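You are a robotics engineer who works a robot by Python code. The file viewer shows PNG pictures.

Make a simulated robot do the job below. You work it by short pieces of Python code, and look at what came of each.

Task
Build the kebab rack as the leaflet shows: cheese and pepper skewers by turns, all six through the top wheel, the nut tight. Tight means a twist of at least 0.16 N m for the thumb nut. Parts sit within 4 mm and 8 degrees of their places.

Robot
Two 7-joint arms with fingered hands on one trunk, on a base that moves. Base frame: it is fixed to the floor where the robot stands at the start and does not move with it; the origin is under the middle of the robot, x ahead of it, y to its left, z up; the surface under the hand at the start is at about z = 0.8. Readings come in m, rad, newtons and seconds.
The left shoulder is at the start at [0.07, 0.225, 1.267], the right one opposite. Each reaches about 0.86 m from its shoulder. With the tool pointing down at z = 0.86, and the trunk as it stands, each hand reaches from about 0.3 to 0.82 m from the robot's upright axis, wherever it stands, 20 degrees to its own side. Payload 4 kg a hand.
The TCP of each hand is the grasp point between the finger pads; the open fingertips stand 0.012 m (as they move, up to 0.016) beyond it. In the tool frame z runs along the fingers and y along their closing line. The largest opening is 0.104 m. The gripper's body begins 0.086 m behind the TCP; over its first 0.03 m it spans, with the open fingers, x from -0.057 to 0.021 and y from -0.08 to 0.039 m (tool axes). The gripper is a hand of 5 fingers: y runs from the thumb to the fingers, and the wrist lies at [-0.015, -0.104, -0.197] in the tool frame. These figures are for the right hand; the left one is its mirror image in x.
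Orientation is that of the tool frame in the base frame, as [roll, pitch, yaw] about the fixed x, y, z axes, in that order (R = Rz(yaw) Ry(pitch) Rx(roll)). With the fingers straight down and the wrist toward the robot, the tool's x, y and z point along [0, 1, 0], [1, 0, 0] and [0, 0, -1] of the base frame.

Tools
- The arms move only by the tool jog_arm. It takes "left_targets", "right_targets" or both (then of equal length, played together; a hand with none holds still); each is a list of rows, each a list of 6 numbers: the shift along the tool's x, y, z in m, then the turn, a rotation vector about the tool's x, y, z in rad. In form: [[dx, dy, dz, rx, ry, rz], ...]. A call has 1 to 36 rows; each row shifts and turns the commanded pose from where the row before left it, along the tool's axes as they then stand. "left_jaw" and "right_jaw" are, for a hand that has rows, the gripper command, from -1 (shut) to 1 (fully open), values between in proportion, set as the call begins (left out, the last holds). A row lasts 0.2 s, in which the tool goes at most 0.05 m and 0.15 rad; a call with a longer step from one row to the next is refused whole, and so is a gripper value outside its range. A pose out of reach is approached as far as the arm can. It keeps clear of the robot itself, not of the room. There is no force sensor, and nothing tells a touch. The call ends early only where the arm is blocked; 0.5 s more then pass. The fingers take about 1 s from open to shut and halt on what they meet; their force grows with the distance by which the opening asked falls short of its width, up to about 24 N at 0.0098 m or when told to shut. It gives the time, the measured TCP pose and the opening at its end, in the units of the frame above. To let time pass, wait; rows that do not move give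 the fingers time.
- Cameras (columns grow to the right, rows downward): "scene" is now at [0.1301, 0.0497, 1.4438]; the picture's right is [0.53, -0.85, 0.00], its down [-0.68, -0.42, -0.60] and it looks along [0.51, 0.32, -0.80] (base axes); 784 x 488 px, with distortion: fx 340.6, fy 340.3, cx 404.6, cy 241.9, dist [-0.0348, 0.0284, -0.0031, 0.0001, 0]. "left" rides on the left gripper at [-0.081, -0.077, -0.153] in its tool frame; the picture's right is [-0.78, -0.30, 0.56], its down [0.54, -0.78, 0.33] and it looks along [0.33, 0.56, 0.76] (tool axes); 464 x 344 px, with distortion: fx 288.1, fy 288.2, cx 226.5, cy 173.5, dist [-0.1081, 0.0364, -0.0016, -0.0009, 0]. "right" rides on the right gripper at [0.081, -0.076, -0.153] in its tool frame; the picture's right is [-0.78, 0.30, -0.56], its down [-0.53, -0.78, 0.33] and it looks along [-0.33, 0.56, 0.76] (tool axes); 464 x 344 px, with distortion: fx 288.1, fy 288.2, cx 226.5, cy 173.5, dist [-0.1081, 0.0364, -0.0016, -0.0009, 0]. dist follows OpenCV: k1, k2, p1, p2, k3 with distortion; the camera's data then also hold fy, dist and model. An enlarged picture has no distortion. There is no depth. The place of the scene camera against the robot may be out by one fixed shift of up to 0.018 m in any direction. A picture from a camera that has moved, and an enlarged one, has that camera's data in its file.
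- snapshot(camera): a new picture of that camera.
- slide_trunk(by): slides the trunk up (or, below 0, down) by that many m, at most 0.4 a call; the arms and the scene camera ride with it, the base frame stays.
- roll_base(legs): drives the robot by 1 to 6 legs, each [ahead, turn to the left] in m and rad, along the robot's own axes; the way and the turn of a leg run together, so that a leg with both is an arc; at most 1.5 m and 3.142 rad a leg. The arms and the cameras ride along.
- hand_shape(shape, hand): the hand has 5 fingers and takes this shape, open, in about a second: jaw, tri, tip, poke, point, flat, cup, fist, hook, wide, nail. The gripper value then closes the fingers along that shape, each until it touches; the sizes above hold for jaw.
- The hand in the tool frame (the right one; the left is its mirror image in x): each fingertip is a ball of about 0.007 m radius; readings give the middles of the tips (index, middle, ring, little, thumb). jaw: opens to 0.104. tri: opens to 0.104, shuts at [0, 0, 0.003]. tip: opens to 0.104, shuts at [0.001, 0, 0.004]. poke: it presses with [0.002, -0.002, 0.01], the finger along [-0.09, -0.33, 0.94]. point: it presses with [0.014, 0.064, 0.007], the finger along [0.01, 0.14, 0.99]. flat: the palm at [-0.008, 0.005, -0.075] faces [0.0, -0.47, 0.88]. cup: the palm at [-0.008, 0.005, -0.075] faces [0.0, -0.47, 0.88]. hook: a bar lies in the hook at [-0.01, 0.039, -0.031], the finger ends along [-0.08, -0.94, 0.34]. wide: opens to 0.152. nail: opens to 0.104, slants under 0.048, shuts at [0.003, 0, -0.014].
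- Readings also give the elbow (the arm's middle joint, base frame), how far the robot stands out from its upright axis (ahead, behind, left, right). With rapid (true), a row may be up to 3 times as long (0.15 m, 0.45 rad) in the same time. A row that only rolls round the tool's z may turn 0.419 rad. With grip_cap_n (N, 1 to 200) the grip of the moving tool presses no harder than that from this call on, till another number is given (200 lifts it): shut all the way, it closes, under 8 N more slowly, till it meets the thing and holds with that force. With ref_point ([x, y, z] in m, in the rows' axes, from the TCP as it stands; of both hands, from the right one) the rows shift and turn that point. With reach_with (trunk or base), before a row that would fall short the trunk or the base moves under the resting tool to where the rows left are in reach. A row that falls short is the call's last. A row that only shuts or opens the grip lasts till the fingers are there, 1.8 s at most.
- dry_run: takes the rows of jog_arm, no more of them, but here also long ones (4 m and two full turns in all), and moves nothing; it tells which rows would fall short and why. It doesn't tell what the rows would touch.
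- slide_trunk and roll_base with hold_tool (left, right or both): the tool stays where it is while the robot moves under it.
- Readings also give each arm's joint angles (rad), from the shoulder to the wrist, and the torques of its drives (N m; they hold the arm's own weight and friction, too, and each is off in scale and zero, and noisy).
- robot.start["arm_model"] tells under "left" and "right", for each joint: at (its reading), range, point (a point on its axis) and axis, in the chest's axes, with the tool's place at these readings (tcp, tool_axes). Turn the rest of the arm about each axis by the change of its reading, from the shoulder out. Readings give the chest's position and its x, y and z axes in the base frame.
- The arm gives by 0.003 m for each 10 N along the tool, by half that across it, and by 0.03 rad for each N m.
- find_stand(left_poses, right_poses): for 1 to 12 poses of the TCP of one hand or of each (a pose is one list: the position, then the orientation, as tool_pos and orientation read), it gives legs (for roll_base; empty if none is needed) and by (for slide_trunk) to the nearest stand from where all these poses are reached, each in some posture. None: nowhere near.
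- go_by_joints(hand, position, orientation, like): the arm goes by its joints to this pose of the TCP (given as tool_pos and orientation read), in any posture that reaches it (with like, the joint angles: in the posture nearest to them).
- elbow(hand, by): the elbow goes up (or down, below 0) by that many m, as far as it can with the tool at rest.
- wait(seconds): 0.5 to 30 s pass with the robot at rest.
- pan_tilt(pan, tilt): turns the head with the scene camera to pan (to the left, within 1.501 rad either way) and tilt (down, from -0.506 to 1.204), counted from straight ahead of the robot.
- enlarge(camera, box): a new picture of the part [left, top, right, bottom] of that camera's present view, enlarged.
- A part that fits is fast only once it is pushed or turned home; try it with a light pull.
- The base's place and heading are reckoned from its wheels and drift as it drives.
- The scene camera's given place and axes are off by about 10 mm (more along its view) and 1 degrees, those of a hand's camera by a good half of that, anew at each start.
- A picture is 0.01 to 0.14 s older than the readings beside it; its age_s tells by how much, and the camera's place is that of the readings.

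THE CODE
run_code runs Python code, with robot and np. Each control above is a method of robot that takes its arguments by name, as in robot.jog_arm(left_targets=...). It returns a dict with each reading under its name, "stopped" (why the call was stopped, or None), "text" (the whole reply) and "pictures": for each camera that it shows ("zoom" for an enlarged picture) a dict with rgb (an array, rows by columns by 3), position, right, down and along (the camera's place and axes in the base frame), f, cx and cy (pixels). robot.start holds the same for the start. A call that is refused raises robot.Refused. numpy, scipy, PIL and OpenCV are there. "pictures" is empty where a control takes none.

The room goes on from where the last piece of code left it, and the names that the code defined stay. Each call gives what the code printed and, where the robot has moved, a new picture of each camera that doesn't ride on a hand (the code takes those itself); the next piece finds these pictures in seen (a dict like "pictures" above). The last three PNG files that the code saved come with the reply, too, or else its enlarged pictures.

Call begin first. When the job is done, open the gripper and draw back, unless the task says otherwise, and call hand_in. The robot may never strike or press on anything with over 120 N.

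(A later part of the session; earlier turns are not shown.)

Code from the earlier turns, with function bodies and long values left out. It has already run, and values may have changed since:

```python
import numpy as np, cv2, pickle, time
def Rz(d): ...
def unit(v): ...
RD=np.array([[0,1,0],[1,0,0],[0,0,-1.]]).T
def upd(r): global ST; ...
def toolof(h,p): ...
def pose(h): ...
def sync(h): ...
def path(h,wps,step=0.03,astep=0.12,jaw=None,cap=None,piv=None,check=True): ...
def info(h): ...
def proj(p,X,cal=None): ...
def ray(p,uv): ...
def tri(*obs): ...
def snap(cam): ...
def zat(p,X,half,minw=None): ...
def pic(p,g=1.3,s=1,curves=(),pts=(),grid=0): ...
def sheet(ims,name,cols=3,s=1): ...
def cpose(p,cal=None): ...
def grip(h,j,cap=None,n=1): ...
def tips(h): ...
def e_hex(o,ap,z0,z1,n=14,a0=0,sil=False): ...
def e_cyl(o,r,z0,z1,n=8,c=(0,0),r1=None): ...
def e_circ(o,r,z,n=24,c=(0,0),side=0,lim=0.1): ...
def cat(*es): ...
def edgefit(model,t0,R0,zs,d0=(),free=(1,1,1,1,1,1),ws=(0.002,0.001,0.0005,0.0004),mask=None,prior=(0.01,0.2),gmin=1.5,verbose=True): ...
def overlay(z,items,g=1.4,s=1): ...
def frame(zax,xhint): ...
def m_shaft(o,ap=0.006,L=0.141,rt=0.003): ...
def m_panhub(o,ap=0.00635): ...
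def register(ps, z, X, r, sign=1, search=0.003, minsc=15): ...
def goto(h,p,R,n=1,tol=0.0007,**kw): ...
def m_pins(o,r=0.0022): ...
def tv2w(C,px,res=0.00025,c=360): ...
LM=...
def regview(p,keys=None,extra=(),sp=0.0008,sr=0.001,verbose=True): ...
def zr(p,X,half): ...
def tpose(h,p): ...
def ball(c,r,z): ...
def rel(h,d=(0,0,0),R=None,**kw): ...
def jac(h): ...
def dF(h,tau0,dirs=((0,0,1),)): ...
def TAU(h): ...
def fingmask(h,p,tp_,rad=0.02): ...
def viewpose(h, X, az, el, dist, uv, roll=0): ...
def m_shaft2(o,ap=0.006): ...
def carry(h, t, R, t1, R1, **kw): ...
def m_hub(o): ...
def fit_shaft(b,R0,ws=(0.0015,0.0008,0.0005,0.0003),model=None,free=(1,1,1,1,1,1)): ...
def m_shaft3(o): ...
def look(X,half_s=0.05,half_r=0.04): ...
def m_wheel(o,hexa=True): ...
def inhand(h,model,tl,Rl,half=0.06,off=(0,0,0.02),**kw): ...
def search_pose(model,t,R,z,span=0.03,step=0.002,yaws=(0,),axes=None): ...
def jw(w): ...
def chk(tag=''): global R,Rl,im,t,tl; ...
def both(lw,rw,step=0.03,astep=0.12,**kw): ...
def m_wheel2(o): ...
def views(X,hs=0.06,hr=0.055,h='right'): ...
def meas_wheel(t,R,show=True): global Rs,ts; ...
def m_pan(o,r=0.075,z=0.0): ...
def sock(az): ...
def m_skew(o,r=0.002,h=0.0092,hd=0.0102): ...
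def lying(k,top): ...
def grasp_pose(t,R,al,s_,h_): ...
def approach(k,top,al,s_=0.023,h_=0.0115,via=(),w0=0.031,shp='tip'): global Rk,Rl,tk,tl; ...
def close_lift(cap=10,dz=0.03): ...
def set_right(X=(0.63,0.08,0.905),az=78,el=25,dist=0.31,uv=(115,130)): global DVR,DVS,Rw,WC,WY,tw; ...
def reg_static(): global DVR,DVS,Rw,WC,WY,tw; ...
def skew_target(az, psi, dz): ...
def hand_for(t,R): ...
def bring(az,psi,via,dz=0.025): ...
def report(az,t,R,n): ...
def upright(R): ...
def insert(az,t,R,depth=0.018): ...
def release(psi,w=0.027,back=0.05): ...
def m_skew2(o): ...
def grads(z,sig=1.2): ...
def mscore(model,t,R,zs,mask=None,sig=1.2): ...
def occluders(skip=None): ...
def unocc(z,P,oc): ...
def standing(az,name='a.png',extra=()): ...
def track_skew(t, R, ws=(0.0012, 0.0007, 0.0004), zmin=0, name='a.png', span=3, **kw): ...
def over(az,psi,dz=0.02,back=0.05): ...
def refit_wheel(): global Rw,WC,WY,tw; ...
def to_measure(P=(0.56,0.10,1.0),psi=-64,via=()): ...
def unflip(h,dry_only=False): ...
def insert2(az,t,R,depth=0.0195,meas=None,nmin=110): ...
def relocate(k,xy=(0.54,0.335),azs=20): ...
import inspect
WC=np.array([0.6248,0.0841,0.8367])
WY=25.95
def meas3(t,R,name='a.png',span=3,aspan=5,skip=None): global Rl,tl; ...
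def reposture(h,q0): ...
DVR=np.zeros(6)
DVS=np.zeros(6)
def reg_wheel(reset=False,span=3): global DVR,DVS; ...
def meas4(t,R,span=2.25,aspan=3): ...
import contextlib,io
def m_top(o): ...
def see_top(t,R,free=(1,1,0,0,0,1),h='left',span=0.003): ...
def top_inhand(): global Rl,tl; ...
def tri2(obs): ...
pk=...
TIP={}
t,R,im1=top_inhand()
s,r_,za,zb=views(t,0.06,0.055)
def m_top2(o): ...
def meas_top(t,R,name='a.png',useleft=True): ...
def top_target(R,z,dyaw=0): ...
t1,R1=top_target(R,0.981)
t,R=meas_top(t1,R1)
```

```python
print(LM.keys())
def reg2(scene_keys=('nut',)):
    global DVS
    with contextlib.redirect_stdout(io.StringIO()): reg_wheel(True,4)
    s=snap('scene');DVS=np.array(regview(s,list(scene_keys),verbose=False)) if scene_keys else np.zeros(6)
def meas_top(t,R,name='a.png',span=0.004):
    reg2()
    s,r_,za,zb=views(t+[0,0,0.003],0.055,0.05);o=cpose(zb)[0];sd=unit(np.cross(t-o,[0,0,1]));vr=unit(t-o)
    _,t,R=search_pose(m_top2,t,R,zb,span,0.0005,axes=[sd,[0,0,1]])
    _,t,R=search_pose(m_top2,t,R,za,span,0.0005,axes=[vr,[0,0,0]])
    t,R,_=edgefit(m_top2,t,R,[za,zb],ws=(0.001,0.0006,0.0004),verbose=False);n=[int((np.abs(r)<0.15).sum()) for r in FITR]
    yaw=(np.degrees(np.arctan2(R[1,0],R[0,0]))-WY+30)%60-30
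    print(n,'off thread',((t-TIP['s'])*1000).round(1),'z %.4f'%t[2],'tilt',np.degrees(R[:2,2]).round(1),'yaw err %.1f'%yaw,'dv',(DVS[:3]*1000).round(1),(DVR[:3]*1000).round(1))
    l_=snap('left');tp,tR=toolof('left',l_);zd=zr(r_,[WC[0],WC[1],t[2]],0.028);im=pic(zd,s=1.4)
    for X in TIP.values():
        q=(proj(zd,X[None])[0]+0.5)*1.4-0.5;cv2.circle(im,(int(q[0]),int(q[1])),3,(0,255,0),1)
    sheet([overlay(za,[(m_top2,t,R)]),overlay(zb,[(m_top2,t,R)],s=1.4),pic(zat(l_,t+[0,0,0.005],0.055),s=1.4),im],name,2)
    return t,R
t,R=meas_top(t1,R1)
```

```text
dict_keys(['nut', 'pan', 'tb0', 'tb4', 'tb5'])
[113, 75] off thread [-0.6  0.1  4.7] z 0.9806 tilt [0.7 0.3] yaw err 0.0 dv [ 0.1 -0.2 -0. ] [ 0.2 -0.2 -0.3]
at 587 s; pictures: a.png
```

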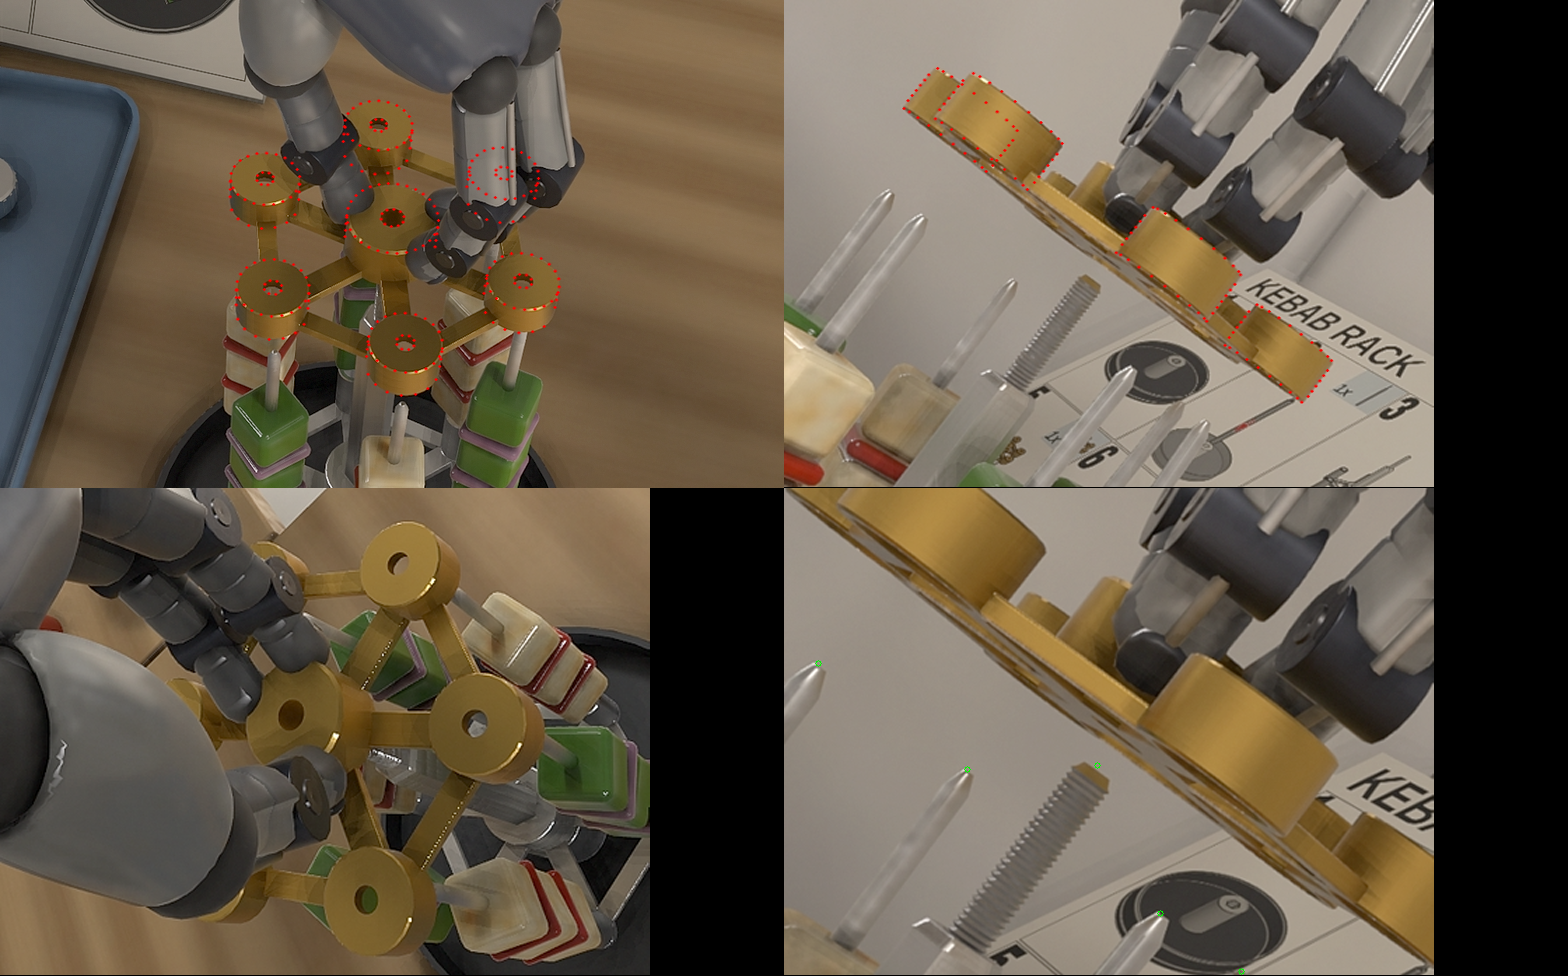

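```python
rel('left',[0.0004,0,-0.002]);tau0=TAU('left');t,R=meas_top(t+[0.0004,0,-0.002],R,span=0.002)
for i in range(6):
    e=(t-TIP['s'])[:2];d=np.r_[-np.clip(e,-0.001,0.001)*0.5,-0.002];rel('left',d,step=0.002);f=dF('left',tau0)[0];print('f %.1f'%f,end=' ')
    t,R=meas_top(t+d,R,span=0.002)
    if f>2.5 or np.linalg.norm(R[:2,2])>0.04 or t[2]<0.9675: break
```

```text
[103, 78] off thread [0.9 0.9 2.5] z 0.9784 tilt [0.7 0.3] yaw err -0.0 dv [ 0.1 -0.2 -0. ] [ 0.2 -0.2 -0.3]
f 0.3 [118, 81] off thread [-0.5 -0.1  0.7] z 0.9766 tilt [0.7 0.2] yaw err -0.0 dv [ 0.  -0.2 -0. ] [ 0.1 -0.1 -0.2]
f 0.3 [114, 76] off thread [ 0.1  0.2 -0.7] z 0.9752 tilt [0.6 0.4] yaw err 0.1 dv [ 0.  -0.2 -0. ] [ 0.2 -0.2 -0.2]
f 0.1 [103, 74] off thread [-0.2 -0.4 -3.1] z 0.9728 tilt [ 0.1 -0.8] yaw err 2.1 dv [ 0.1 -0.2 -0. ] [ 0.2 -0.2 -0.3]
f 0.5 [119, 104] off thread [-0.4 -0.7 -5. ] z 0.9709 tilt [ 0.2 -0.6] yaw err 1.9 dv [ 0.1 -0.2 -0. ] [ 0.2 -0.2 -0.3]
f 0.2 [119, 86] off thread [ 0.3 -0.4 -6.9] z 0.9690 tilt [ 0.1 -0.6] yaw err 1.9 dv [ 0.1 -0.2 -0. ] [ 0.2 -0.2 -0.3]
f 0.2 [127, 102] off thread [ 0.  -0.2 -8.5] z 0.9674 tilt [ 0.1 -0.7] yaw err 1.9 dv [ 0.1 -0.1 -0. ] [ 0.  -0.  -0.1]
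at 592 s; pictures: scene, a.png
```

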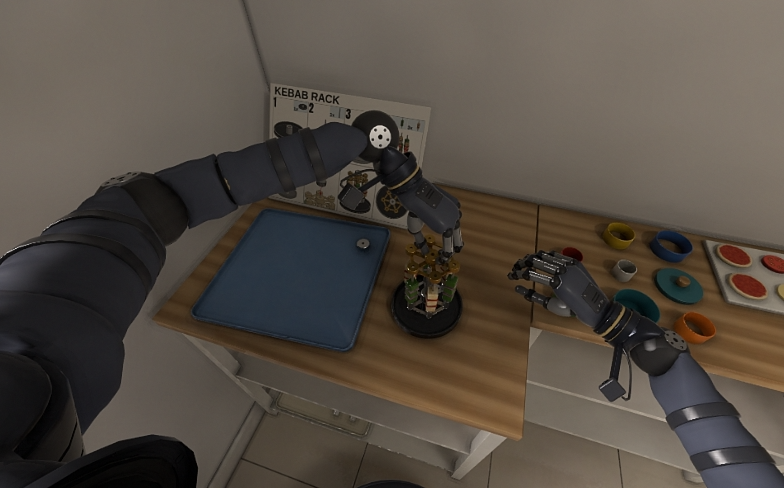

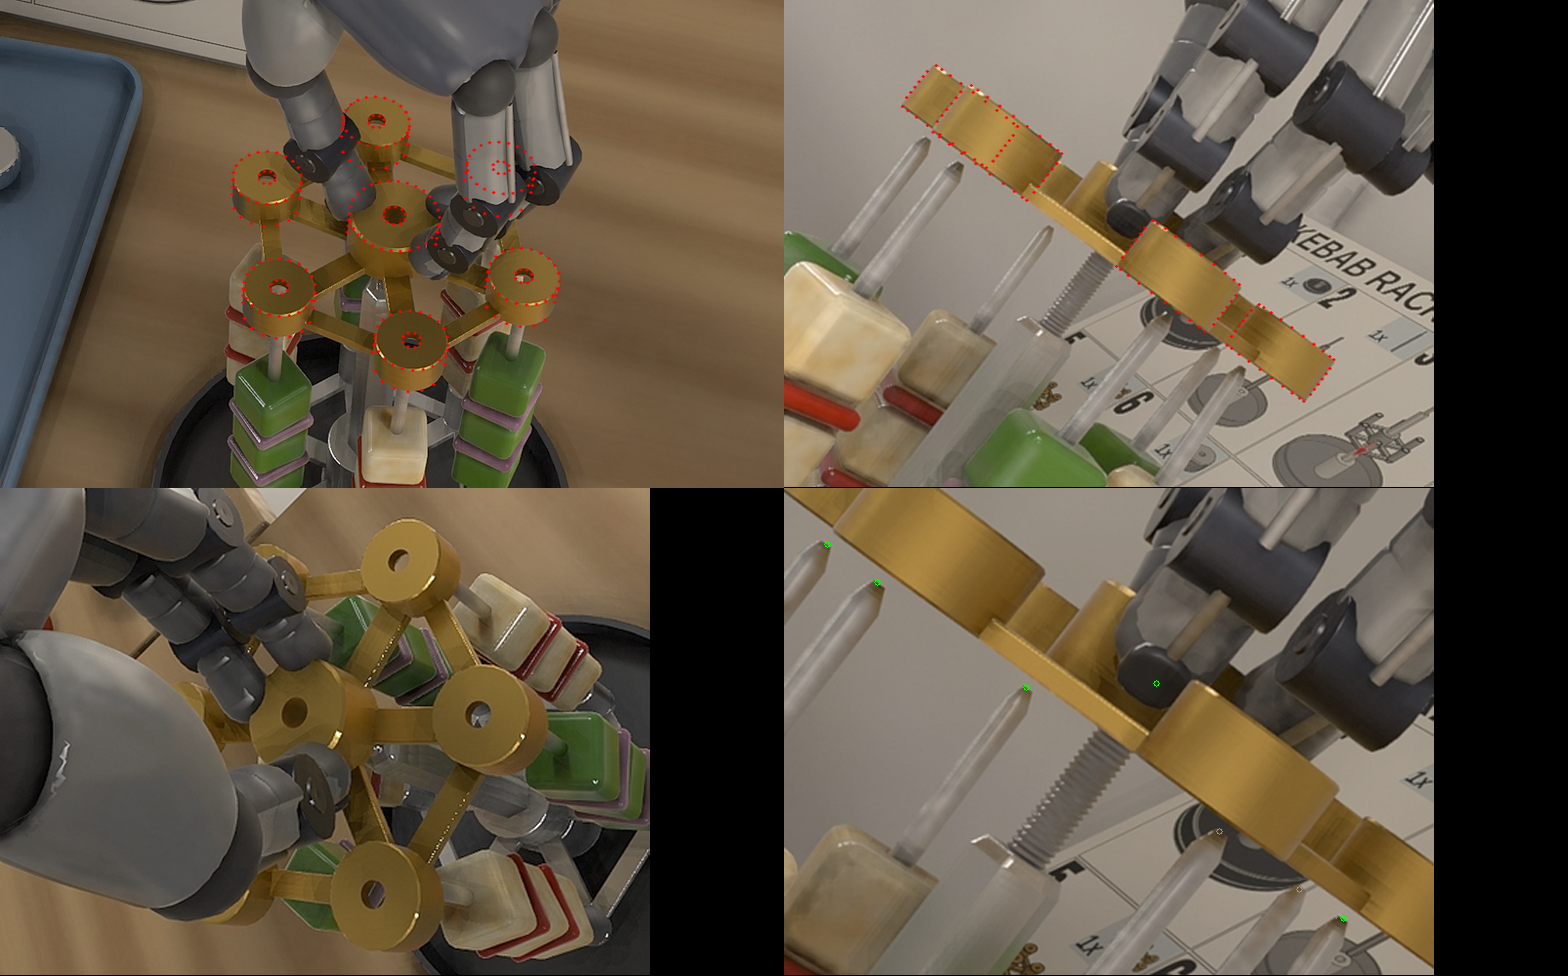

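```python
R1=Rz(-1.9)@R;carry('left',t,R,t,R1,astep=0.02,check=False);t,R=meas_top(t,R1,span=0.002);tau0=TAU('left')
for i in range(6):
    e=(t-TIP['s'])[:2];d=np.r_[-np.clip(e,-0.001,0.001)*0.3,-0.002];rel('left',d,step=0.002);f=dF('left',tau0)[0];print('f %.1f'%f,end=' ')
    t,R=meas_top(t+d,R,span=0.002)
    if f>2.5 or np.linalg.norm(R[:2,2])>0.04 or t[2]<0.957: break
```

```text
[115, 90] off thread [ 0.2 -0.1 -9.1] z 0.9668 tilt [-0.1 -1. ] yaw err -1.5 dv [ 0.1 -0.2 -0. ] [ 0.2 -0.2 -0.2]
f 0.3 [117, 95] off thread [  0.3  -0.1 -11.4] z 0.9645 tilt [-0.1 -0.9] yaw err -1.6 dv [ 0.1 -0.2 -0. ] [ 0.3 -0.2 -0.3]
f -0.2 [115, 93] off thread [ -0.1   0.6 -13.2] z 0.9627 tilt [-0.1 -1.1] yaw err -1.5 dv [ 0.1 -0.2 -0. ] [ 0.2 -0.2 -0.3]
f 0.4 [122, 101] off thread [  0.4   0.8 -14.8] z 0.9611 tilt [-0.1 -1. ] yaw err -1.5 dv [ 0.1 -0.1 -0. ] [ 0.1 -0.1 -0.2]
f 0.2 [106, 91] off thread [ -0.3   0.1 -16.7] z 0.9591 tilt [-0.1 -1. ] yaw err -1.5 dv [ 0.  -0.2 -0. ] [ 0.2 -0.2 -0.3]
f -0.1 [117, 88] off thread [ -0.1   0.5 -18.4] z 0.9575 tilt [ 0.7 -0.6] yaw err -1.9 dv [ 0.  -0.2 -0. ] [ 0.2 -0.2 -0.3]
f -0.1 [117, 87] off thread [ -0.5   0.3 -20.9] z 0.9550 tilt [ 0.9 -0.5] yaw err -1.8 dv [ 0.  -0.2 -0. ] [ 0.2 -0.2 -0.3]
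at 597 s; pictures: scene, a.png
```

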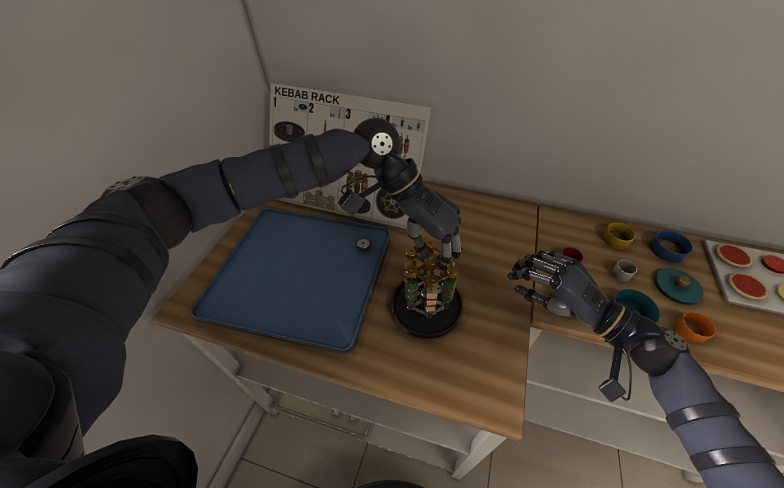

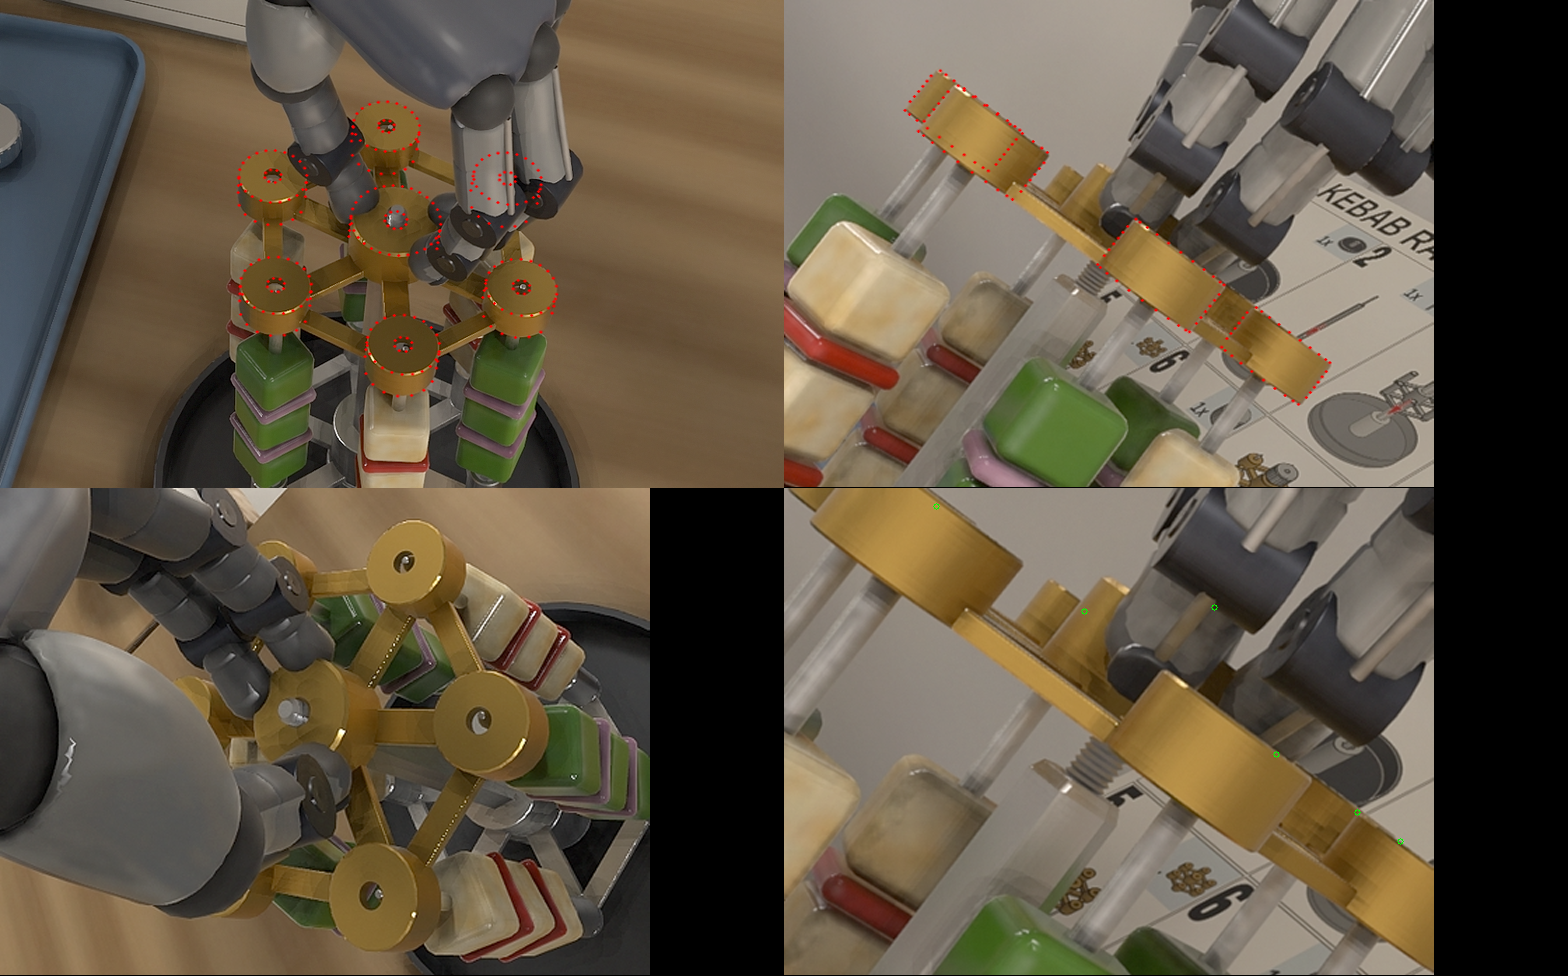

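```python
R1=Rz(1.0)@R;carry('left',t,R,t,R1,astep=0.02,check=False);t,R=meas_top(t,R1,span=0.002);tau0=TAU('left')
for i in range(6):
    e=(t-TIP['s'])[:2];d=np.r_[-np.clip(e,-0.001,0.001)*0.3,-0.002 if t[2]>0.950 else -0.001];rel('left',d,step=0.002);f=dF('left',tau0)[0];print('f %.1f'%f,end=' ')
    t,R=meas_top(t+d,R,span=0.002)
    if f>2.0 or np.linalg.norm(R[:2,2])>0.04 or t[2]<0.9473: break
```

```text
[114, 91] off thread [ -0.2   0.1 -21. ] z 0.9549 tilt [ 1.  -0.5] yaw err -1.3 dv [ 0.1 -0.2 -0. ] [ 0.2 -0.2 -0.3]
f -0.1 [111, 98] off thread [ -0.4  -0.1 -22.9] z 0.9529 tilt [ 1.  -0.4] yaw err -1.1 dv [ 0.1 -0.2 -0. ] [ 0.2 -0.2 -0.3]
f -0.1 [113, 95] off thread [  0.4   0.5 -24.7] z 0.9512 tilt [ 1.  -0.4] yaw err -1.0 dv [ 0.  -0.2 -0. ] [ 0.2 -0.2 -0.3]
f -0.3 [111, 77] off thread [ -0.8  -0.4 -26.6] z 0.9493 tilt [0.7 0.2] yaw err 0.7 dv [ 0.1 -0.2 -0. ] [ 0.1 -0.2 -0.3]
f -0.1 [114, 79] off thread [ -0.5   0.9 -27.9] z 0.9480 tilt [0.4 0.2] yaw err 1.1 dv [ 0.1 -0.2 -0. ] [ 0.2 -0.2 -0.3]
f 0.1 [128, 67] off thread [  0.3  -0.1 -28.7] z 0.9471 tilt [0.2 0.1] yaw err 1.2 dv [ 0.1 -0.2 -0. ] [ 0.2 -0.2 -0.3]
at 601 s; pictures: scene, a.png
```

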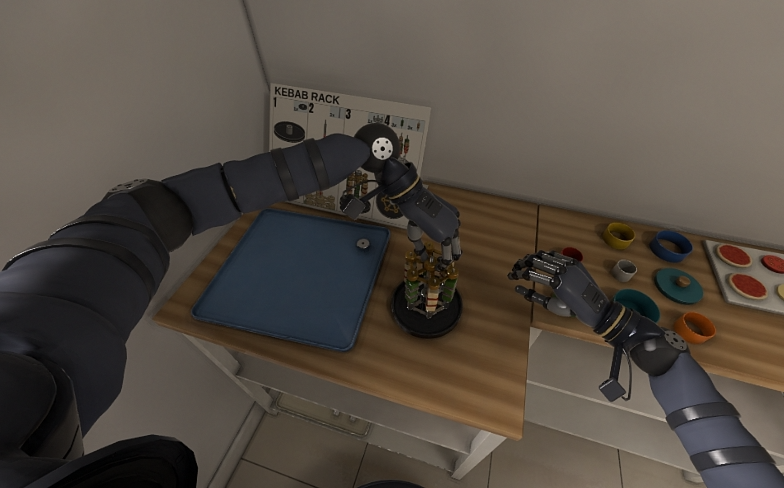

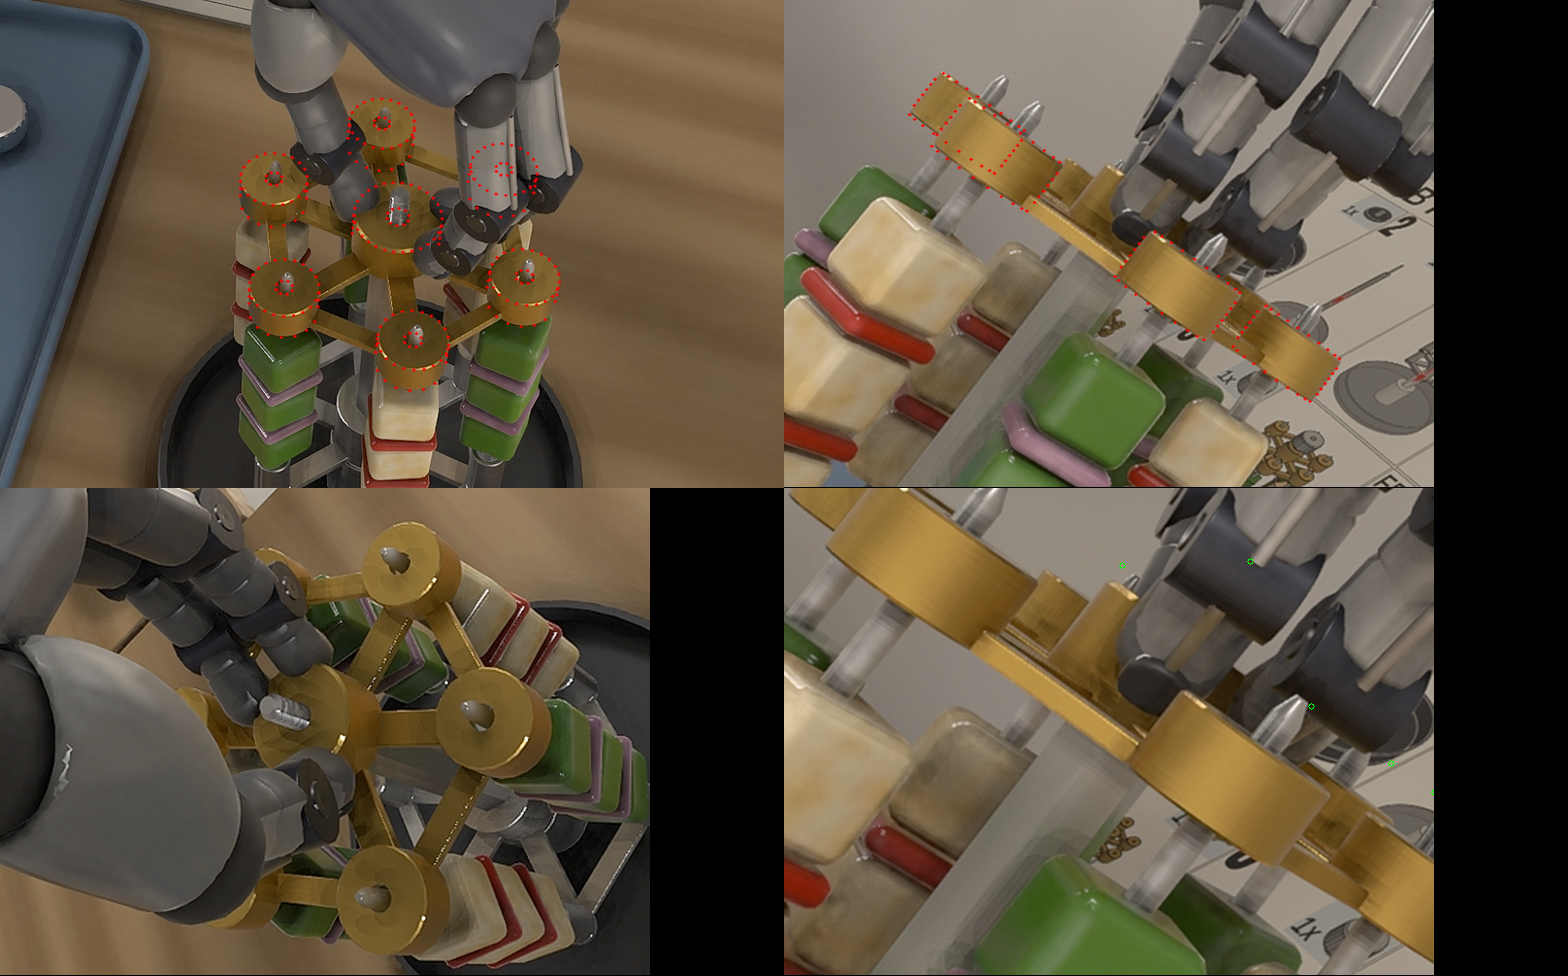

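```python
rel('left',[0,0,-0.0007]);print('f',dF('left',tau0))
for w in (0.020,0.0245,0.028): grip('left',jw(w),n=3);print(round(ST['left_width'],4),(tips('left')[[0,1,4]]*1000).round(1).tolist())
rel('left',[0,0,0.012],step=0.003);t,R=meas_top(t,R,span=0.002,name='b.png')
rel('left',[0,0,0.035],step=0.01)
path('left',[([0.64,0.20,1.01],Rz(-70)@RD)]);info('left')
t,R=meas_top(t,R,span=0.002);TW,RW=t,R
```

```text
f [1.9895]
0.0193 [[-8.8, 17.6, 3.2], [8.1, 16.0, 2.8], [-0.4, -16.5, 3.0]]
0.0236 [[-8.8, 17.6, 3.2], [7.5, 18.8, 3.7], [0.0, -18.5, 3.2]]
0.0278 [[-8.9, 20.0, 4.8], [7.9, 20.9, 3.4], [0.2, -21.9, 2.9]]
[110, 68] off thread [  0.4  -0.1 -28.8] z 0.9471 tilt [0.2 0.3] yaw err -0.7 dv [ 0.1 -0.2 -0. ] [ 0.2 -0.2 -0.3]
left pos [0.639  0.1999 1.0081] err mm [-0.96 -0.14 -1.92] deg [-0.25  0.38 -0.06] w 0.029 elbow [0.3468, 0.45, 1.1902] q [ 1.09  1.04 -1.11  1.66  1.77 -1.14 -0.75] chest [0.1108, -0.0497, 1.2669] out [0.597, 0.27, 0.576, 0.447]
[143, 64] off thread [  0.4  -0.3 -28.7] z 0.9472 tilt [0.  0.3] yaw err -0.9 dv [-0.  -0.1 -0.1] [ 0.  -0.1 -0.1]
at 609 s; pictures: scene, b.png, a.png
```

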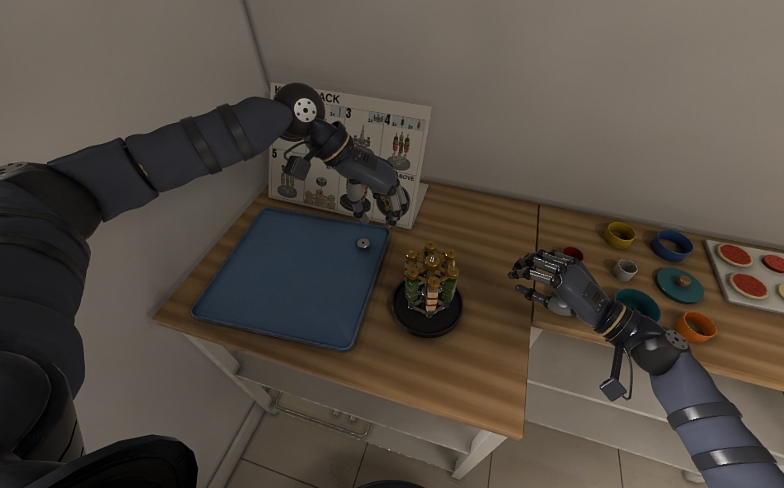

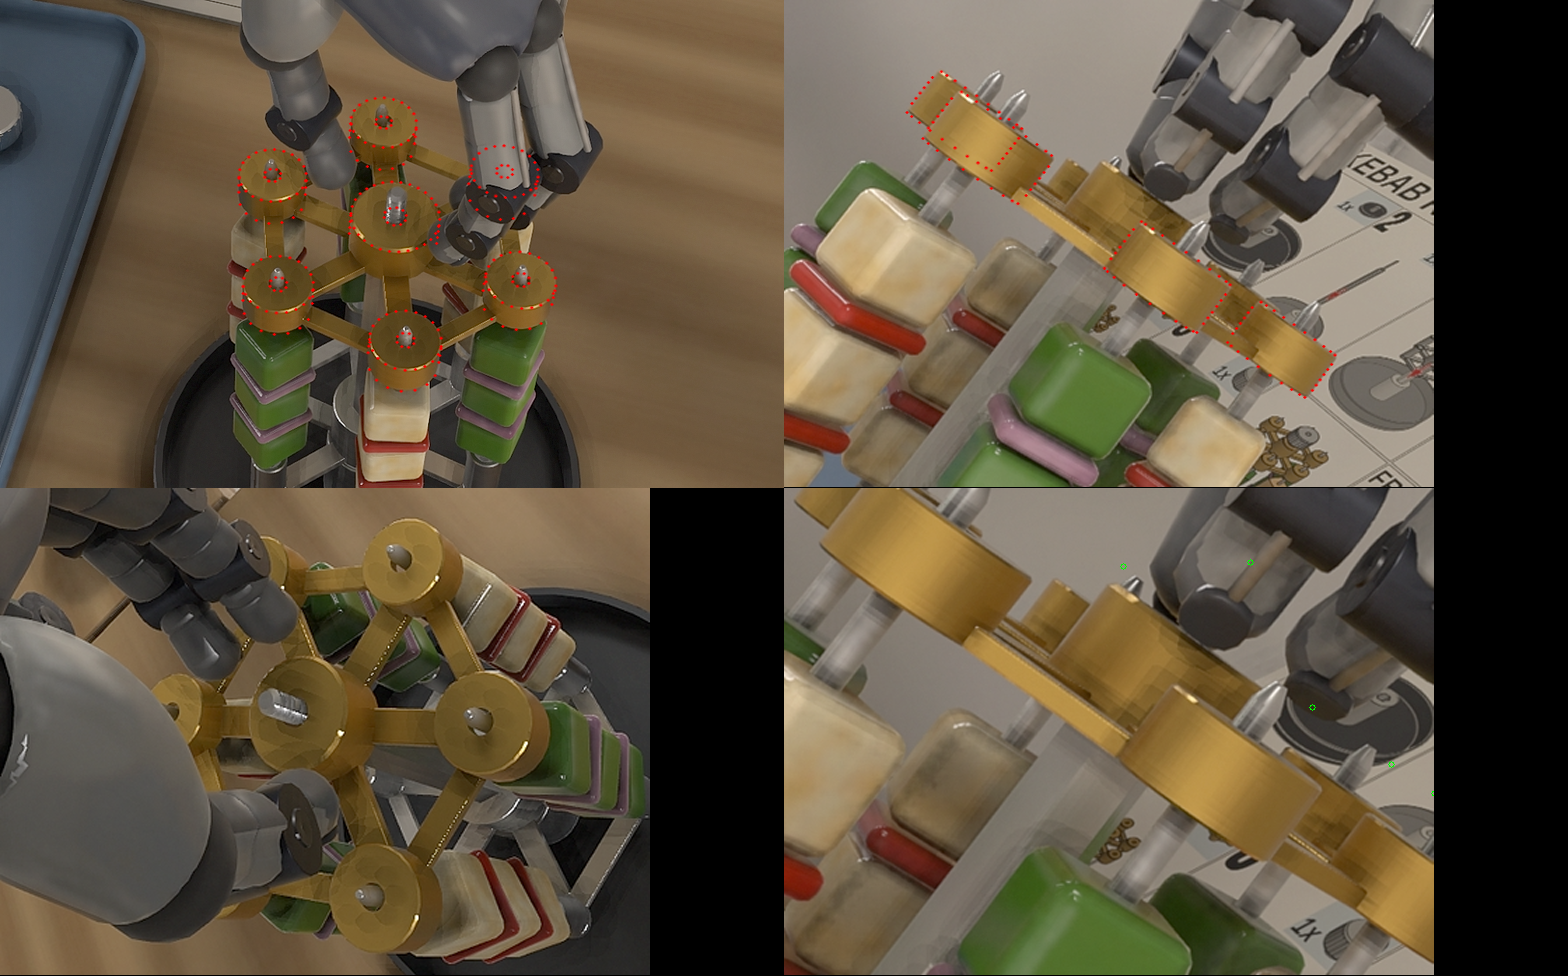

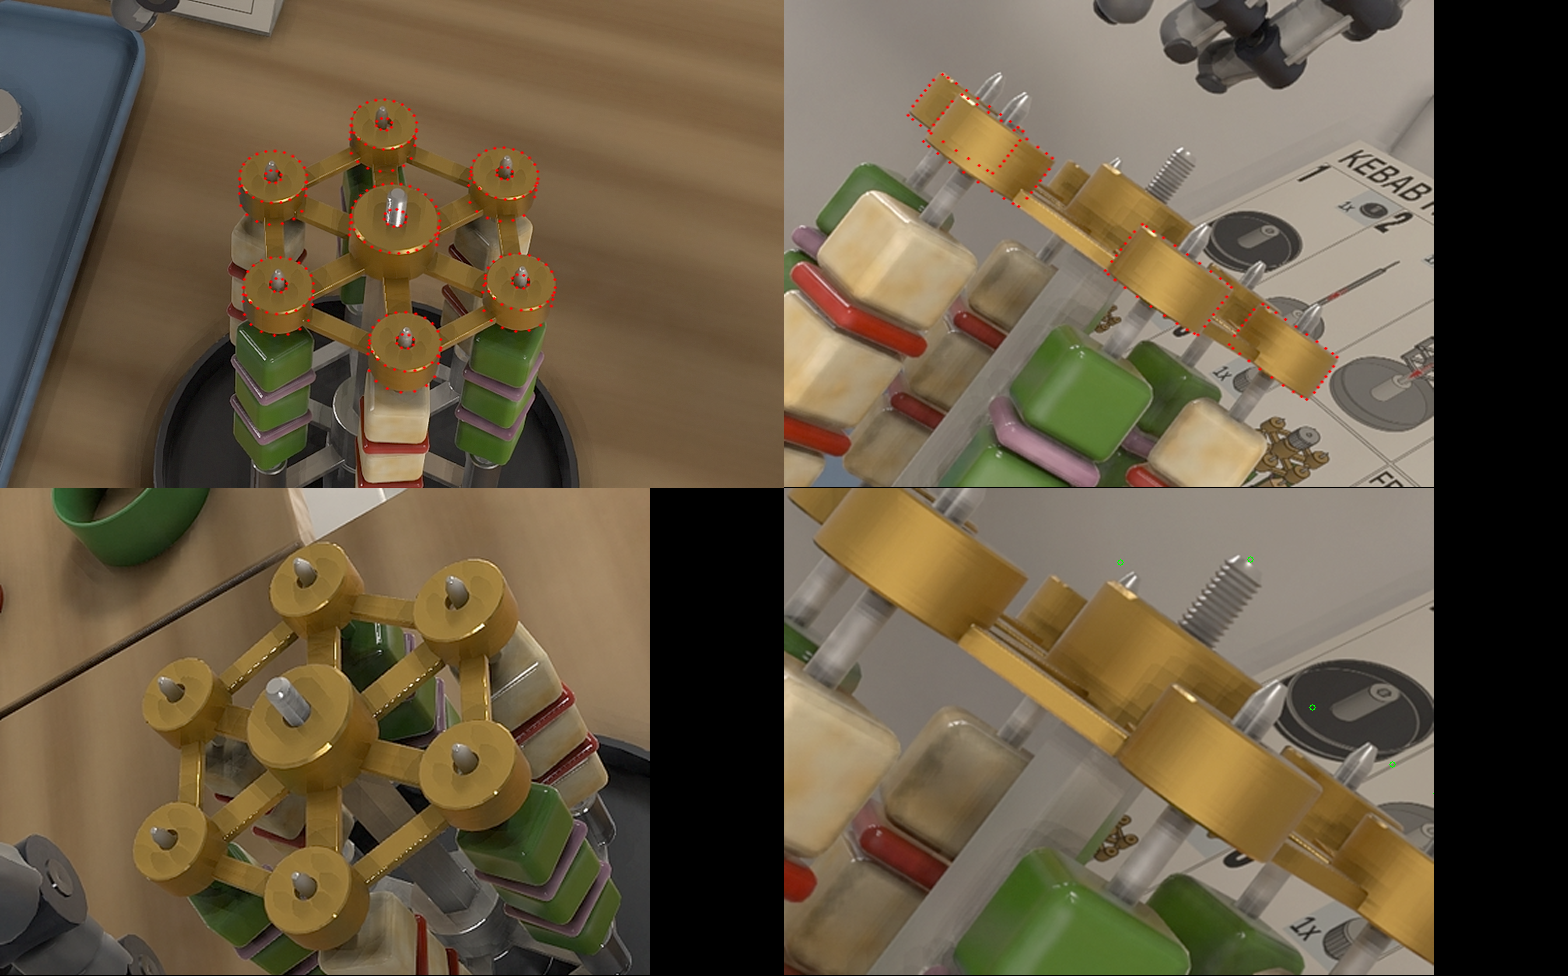

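```python
NT=np.array([0.718,0.2884,0.8026]);NR=0.0155;NH=0.016
def m_nut(o):
    if o[2]>0.04: return cat(e_circ(o,NR-0.0005,NH,40,side=-1,lim=-0.1),e_circ(o,0.0032,NH,14),e_cyl(o,NR,0.002,NH-0.002,8),e_circ(o,NR-0.0003,0,36,side=1,lim=0.2))
    return cat(e_circ(o,NR-0.0005,NH,40,side=1 if o[2]<NH else -1,lim=0.2),e_cyl(o,NR,0.002,NH-0.002,12),e_circ(o,NR-0.0005,0,40,side=1 if o[2]>0 else -1,lim=0.2))
sync('left');Rg=Rz(-45)@RD
path('left',[([0.68,0.26,0.93],Rg),([NT[0],NT[1],0.86],Rg)]);grip('left',jw(0.040),cap=200,n=3);info('left')
p=snap('left');z=zat(p,NT+[0,0,0.008],0.025);s=snap('scene');zs_=zat(s,NT+[0,0,0.008],0.025);r_=snap('right');zr_=zat(r_,NT+[0,0,0.008],0.03)
ims=[overlay(z,[(m_nut,NT,np.eye(3))],s=1.5),overlay(zs_,[(m_nut,NT,np.eye(3))]),pic(z,s=1.5)]+([overlay(zr_,[(m_nut,NT,np.eye(3))],s=1.5)] if zr_ else [])
sheet(ims,'a.png',2)
```

```text
left pos [0.7183 0.2879 0.8608] err mm [ 0.3  -0.51  0.78] deg [ 0.13 -0.36 -0.29] w 0.0398 elbow [0.3577, 0.4209, 1.1402] q [ 0.92  0.9  -1.14  1.17  1.7  -0.81 -0.8 ] chest [0.1111, -0.0503, 1.2683] out [0.669, 0.27, 0.545, 0.448]
at 612 s; pictures: scene, a.png
```

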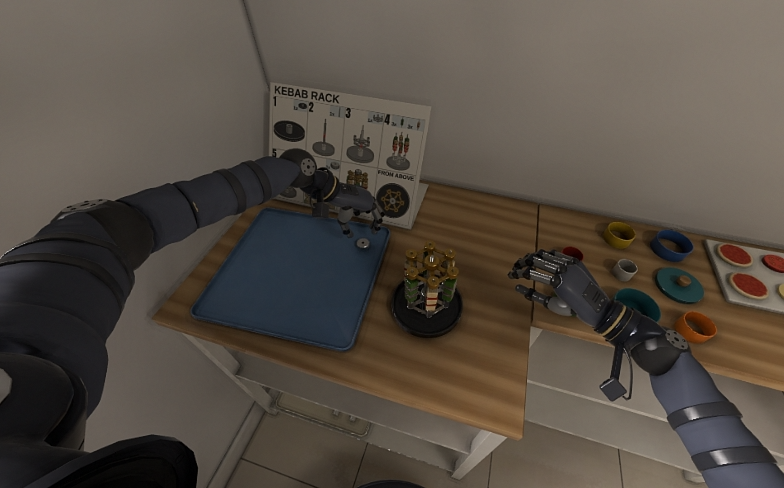

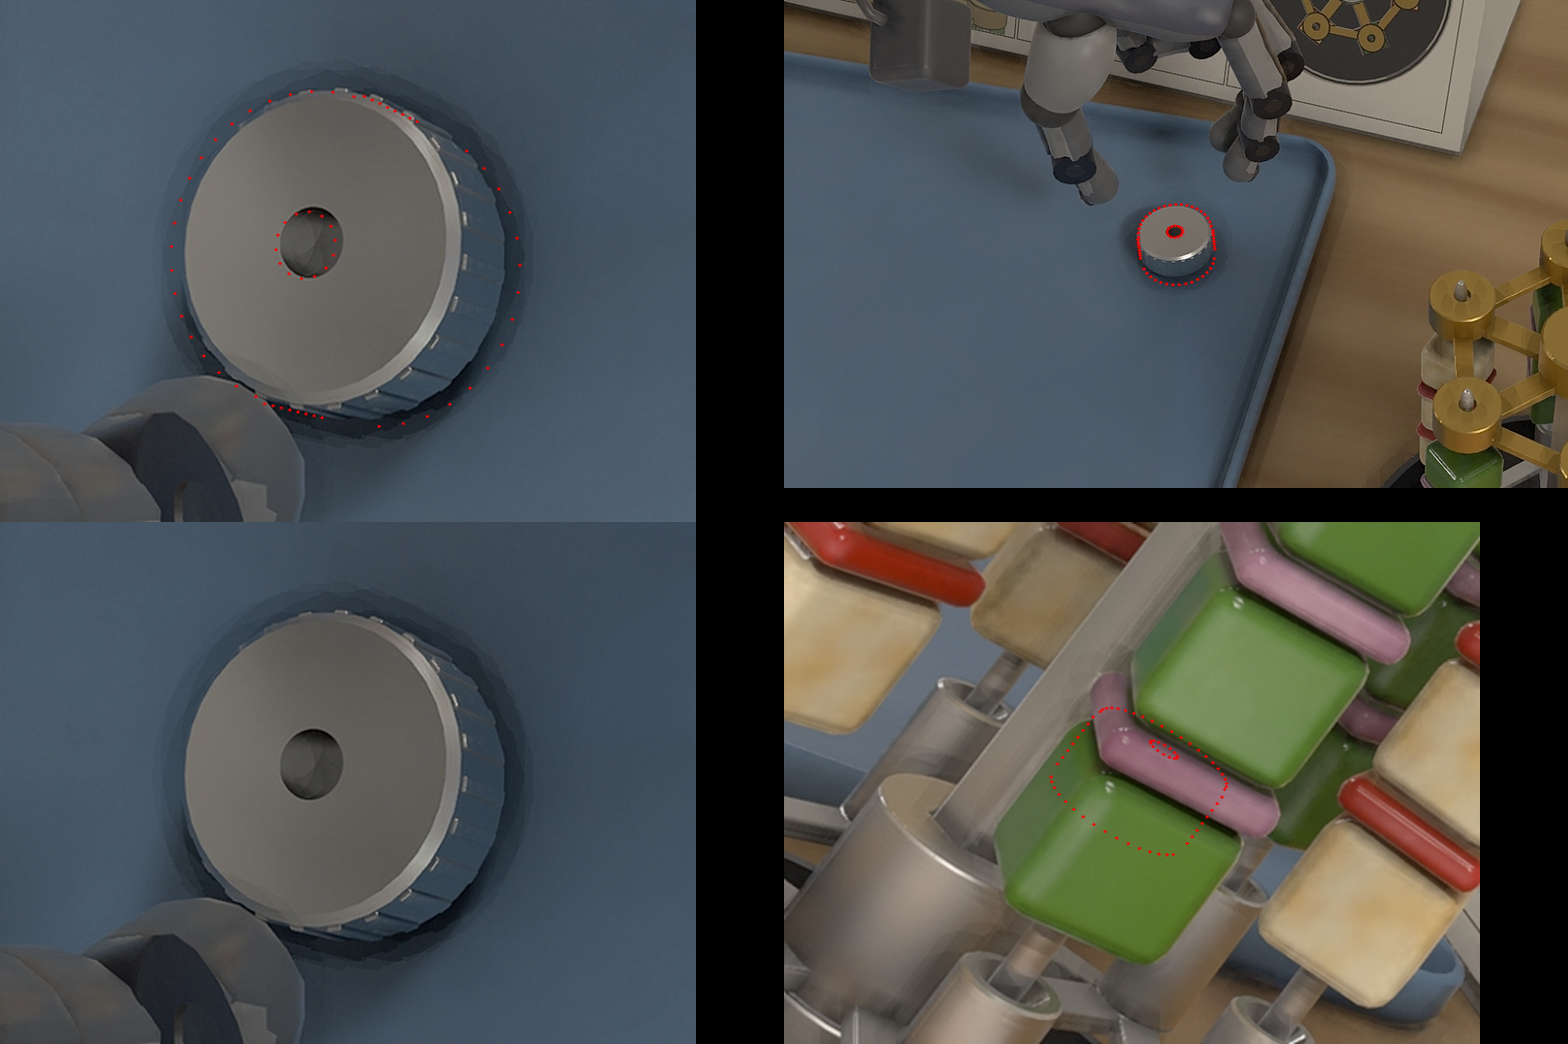

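```python
NR=0.015;NB=0.004
def m_nut(o):
    if o[2]>0.04: return cat(e_circ(o,NR-0.0008,NH-0.0003,40,side=-1,lim=-0.1),e_circ(o,0.0032,NH,14),e_cyl(o,NR,NB+0.001,NH-0.002,8),e_circ(o,NR-0.0003,NB,36,side=1,lim=0.2))
    return cat(e_circ(o,NR-0.001,NH,40,side=1 if o[2]<NH else -1,lim=0.2),e_cyl(o,NR,NB+0.0015,NH-0.002,12),e_circ(o,NR-0.001,NB,40,side=1 if o[2]>NB else -1,lim=0.2))
def see_nut(t,h='left',span=0.003):
    p=snap(h);tp,tR=toolof(h,p);z=zat(p,t+[0,0,0.008],0.03)
    sc,t,R=search_pose(m_nut,t,np.eye(3),z,span,0.0005)
    t,R,_=edgefit(m_nut,t,R,[z],free=(1,1,0,0,0,0),ws=(0.001,0.0006,0.0004),verbose=False)
    tl_=tR.T@(t-tp);print(FITN,'nut',t,'in tool',(tl_*1000).round(1),'tips',((tips(h)[[0,1,4]]-tl_)*1000).round(1).tolist())
    return t,tp,overlay(z,[(m_nut,t,R)],s=1.5)
t,tp,im0=see_nut(NT);d=t-tp;rel('left',[d[0],d[1],-0.024],step=0.008)
t,tp,im0=see_nut(t);d=t-tp;rel('left',[d[0]*0.7,d[1]*0.7,-0.012],step=0.004);tau0=TAU('left')
for i in range(6):
    z_=pose('left')[0][2];rel('left',[0,0,-min(0.002,max(0.001,z_-0.8168))],step=0.002);f=dF('left',tau0)[0];z_=pose('left')[0][2];print('z %.4f f %.1f'%(z_,f))
    if f>1.0 or z_<0.8172: break
t,tp,im1=see_nut(t);sheet([im0,im1],'a.png',2);info('left')
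```

```text
41 nut [0.7175 0.2879 0.8026] in tool [-0.9 -0.7 58.2] tips [[-6.9, 26.8, -54.1], [8.0, 28.7, -54.2], [0.7, -26.8, -55.2]]
29 nut [0.7181 0.2889 0.8026] in tool [-1.4  0.3 33.7] tips [[-6.4, 25.8, -29.6], [8.5, 27.7, -29.7], [1.2, -27.8, -30.7]]
z 0.8224 f 0.2
z 0.8205 f -0.2
z 0.8188 f 0.0
z 0.8177 f 0.3
z 0.8155 f 0.4
31 nut [0.7169 0.2876 0.8026] in tool [-0.3 -0.4 12.9] tips [[-7.5, 26.5, -8.8], [7.4, 28.4, -8.9], [0.1, -27.1, -9.9]]
left pos [0.7174 0.2876 0.8155] err mm [ 0.66 -0.08  0.52] deg [ 0.02 -0.23  0.21] w 0.0398 elbow [0.3643, 0.404, 1.1189] q [ 0.85  0.83 -1.12  1.05  1.73 -0.76 -0.9 ] chest [0.1109, -0.0504, 1.2683] out [0.669, 0.27, 0.53, 0.448]
at 618 s; pictures: scene, a.png
```

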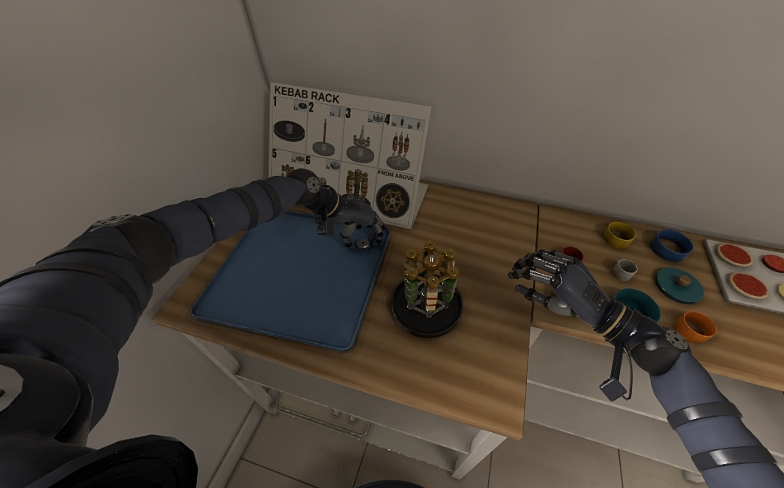

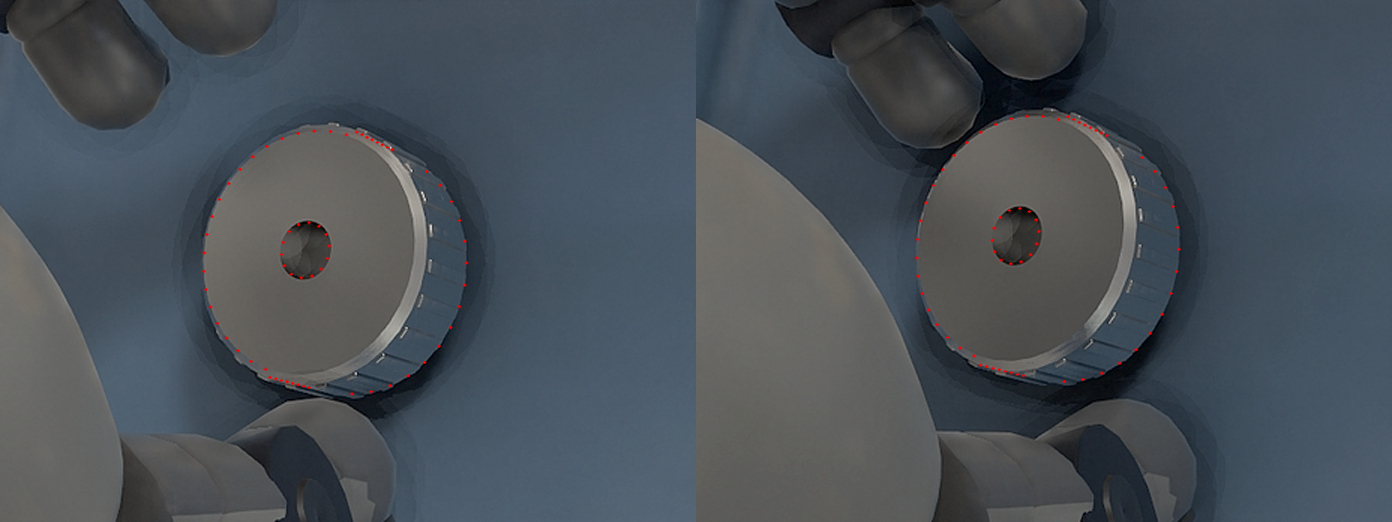

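```python
for w in (0.034,0.029,0.025): grip('left',jw(w),cap=10,n=2);print(round(ST['left_width'],4),(tips('left')[[0,1,4]]*1000).round(1).tolist())
grip('left',-1,cap=10,n=3);print(round(ST['left_width'],4),(tips('left')[[0,1,4]]*1000).round(1).tolist())
t,tp,im0=see_nut(t);tp,tR=pose('left');tl,Rl=tR.T@(t-tp),tR.T
rel('left',[0,0,0.025],step=0.006)
def nut_inhand():
    global tl,Rl
    tl,Rl,t,R,im=inhand('left',m_nut,tl,Rl,half=0.03,off=(0,0,0.008),ws=(0.0012,0.0006,0.0004),verbose=False,free=(1,1,1,1,1,0),prior=(0.003,0.03))
    print('in hand',FITN,(tl*1000).round(2),'tilt',np.degrees(Rl[:2,2]).round(1),'w %.4f'%ST['left_width']);return t,R,im
t,R,im1=nut_inhand();sheet([im0,im1],'a.png',2)
```

```text
0.0351 [[-8.7, 24.6, 4.2], [8.7, 23.7, 3.6], [0.4, -24.8, 2.6]]
0.0293 [[-9.0, 20.6, 3.8], [8.4, 19.7, 2.1], [-0.4, -19.7, 2.5]]
0.0262 [[-9.5, 20.6, 4.3], [10.0, 18.8, 3.2], [1.0, -19.1, 1.4]]
0.0236 [[-9.5, 20.6, 4.3], [10.0, 18.8, 3.2], [-0.4, -18.1, 3.6]]
31 nut [0.7204 0.2871 0.8026] in tool [ 0.1  2.2 13.2] tips [[-9.6, 18.4, -8.9], [9.9, 16.6, -10.0], [-0.5, -20.3, -9.6]]
in hand 43 [-0.02  1.27 12.01] tilt [-2.8  2.1] w 0.0237
at 624 s; pictures: scene, a.png
```

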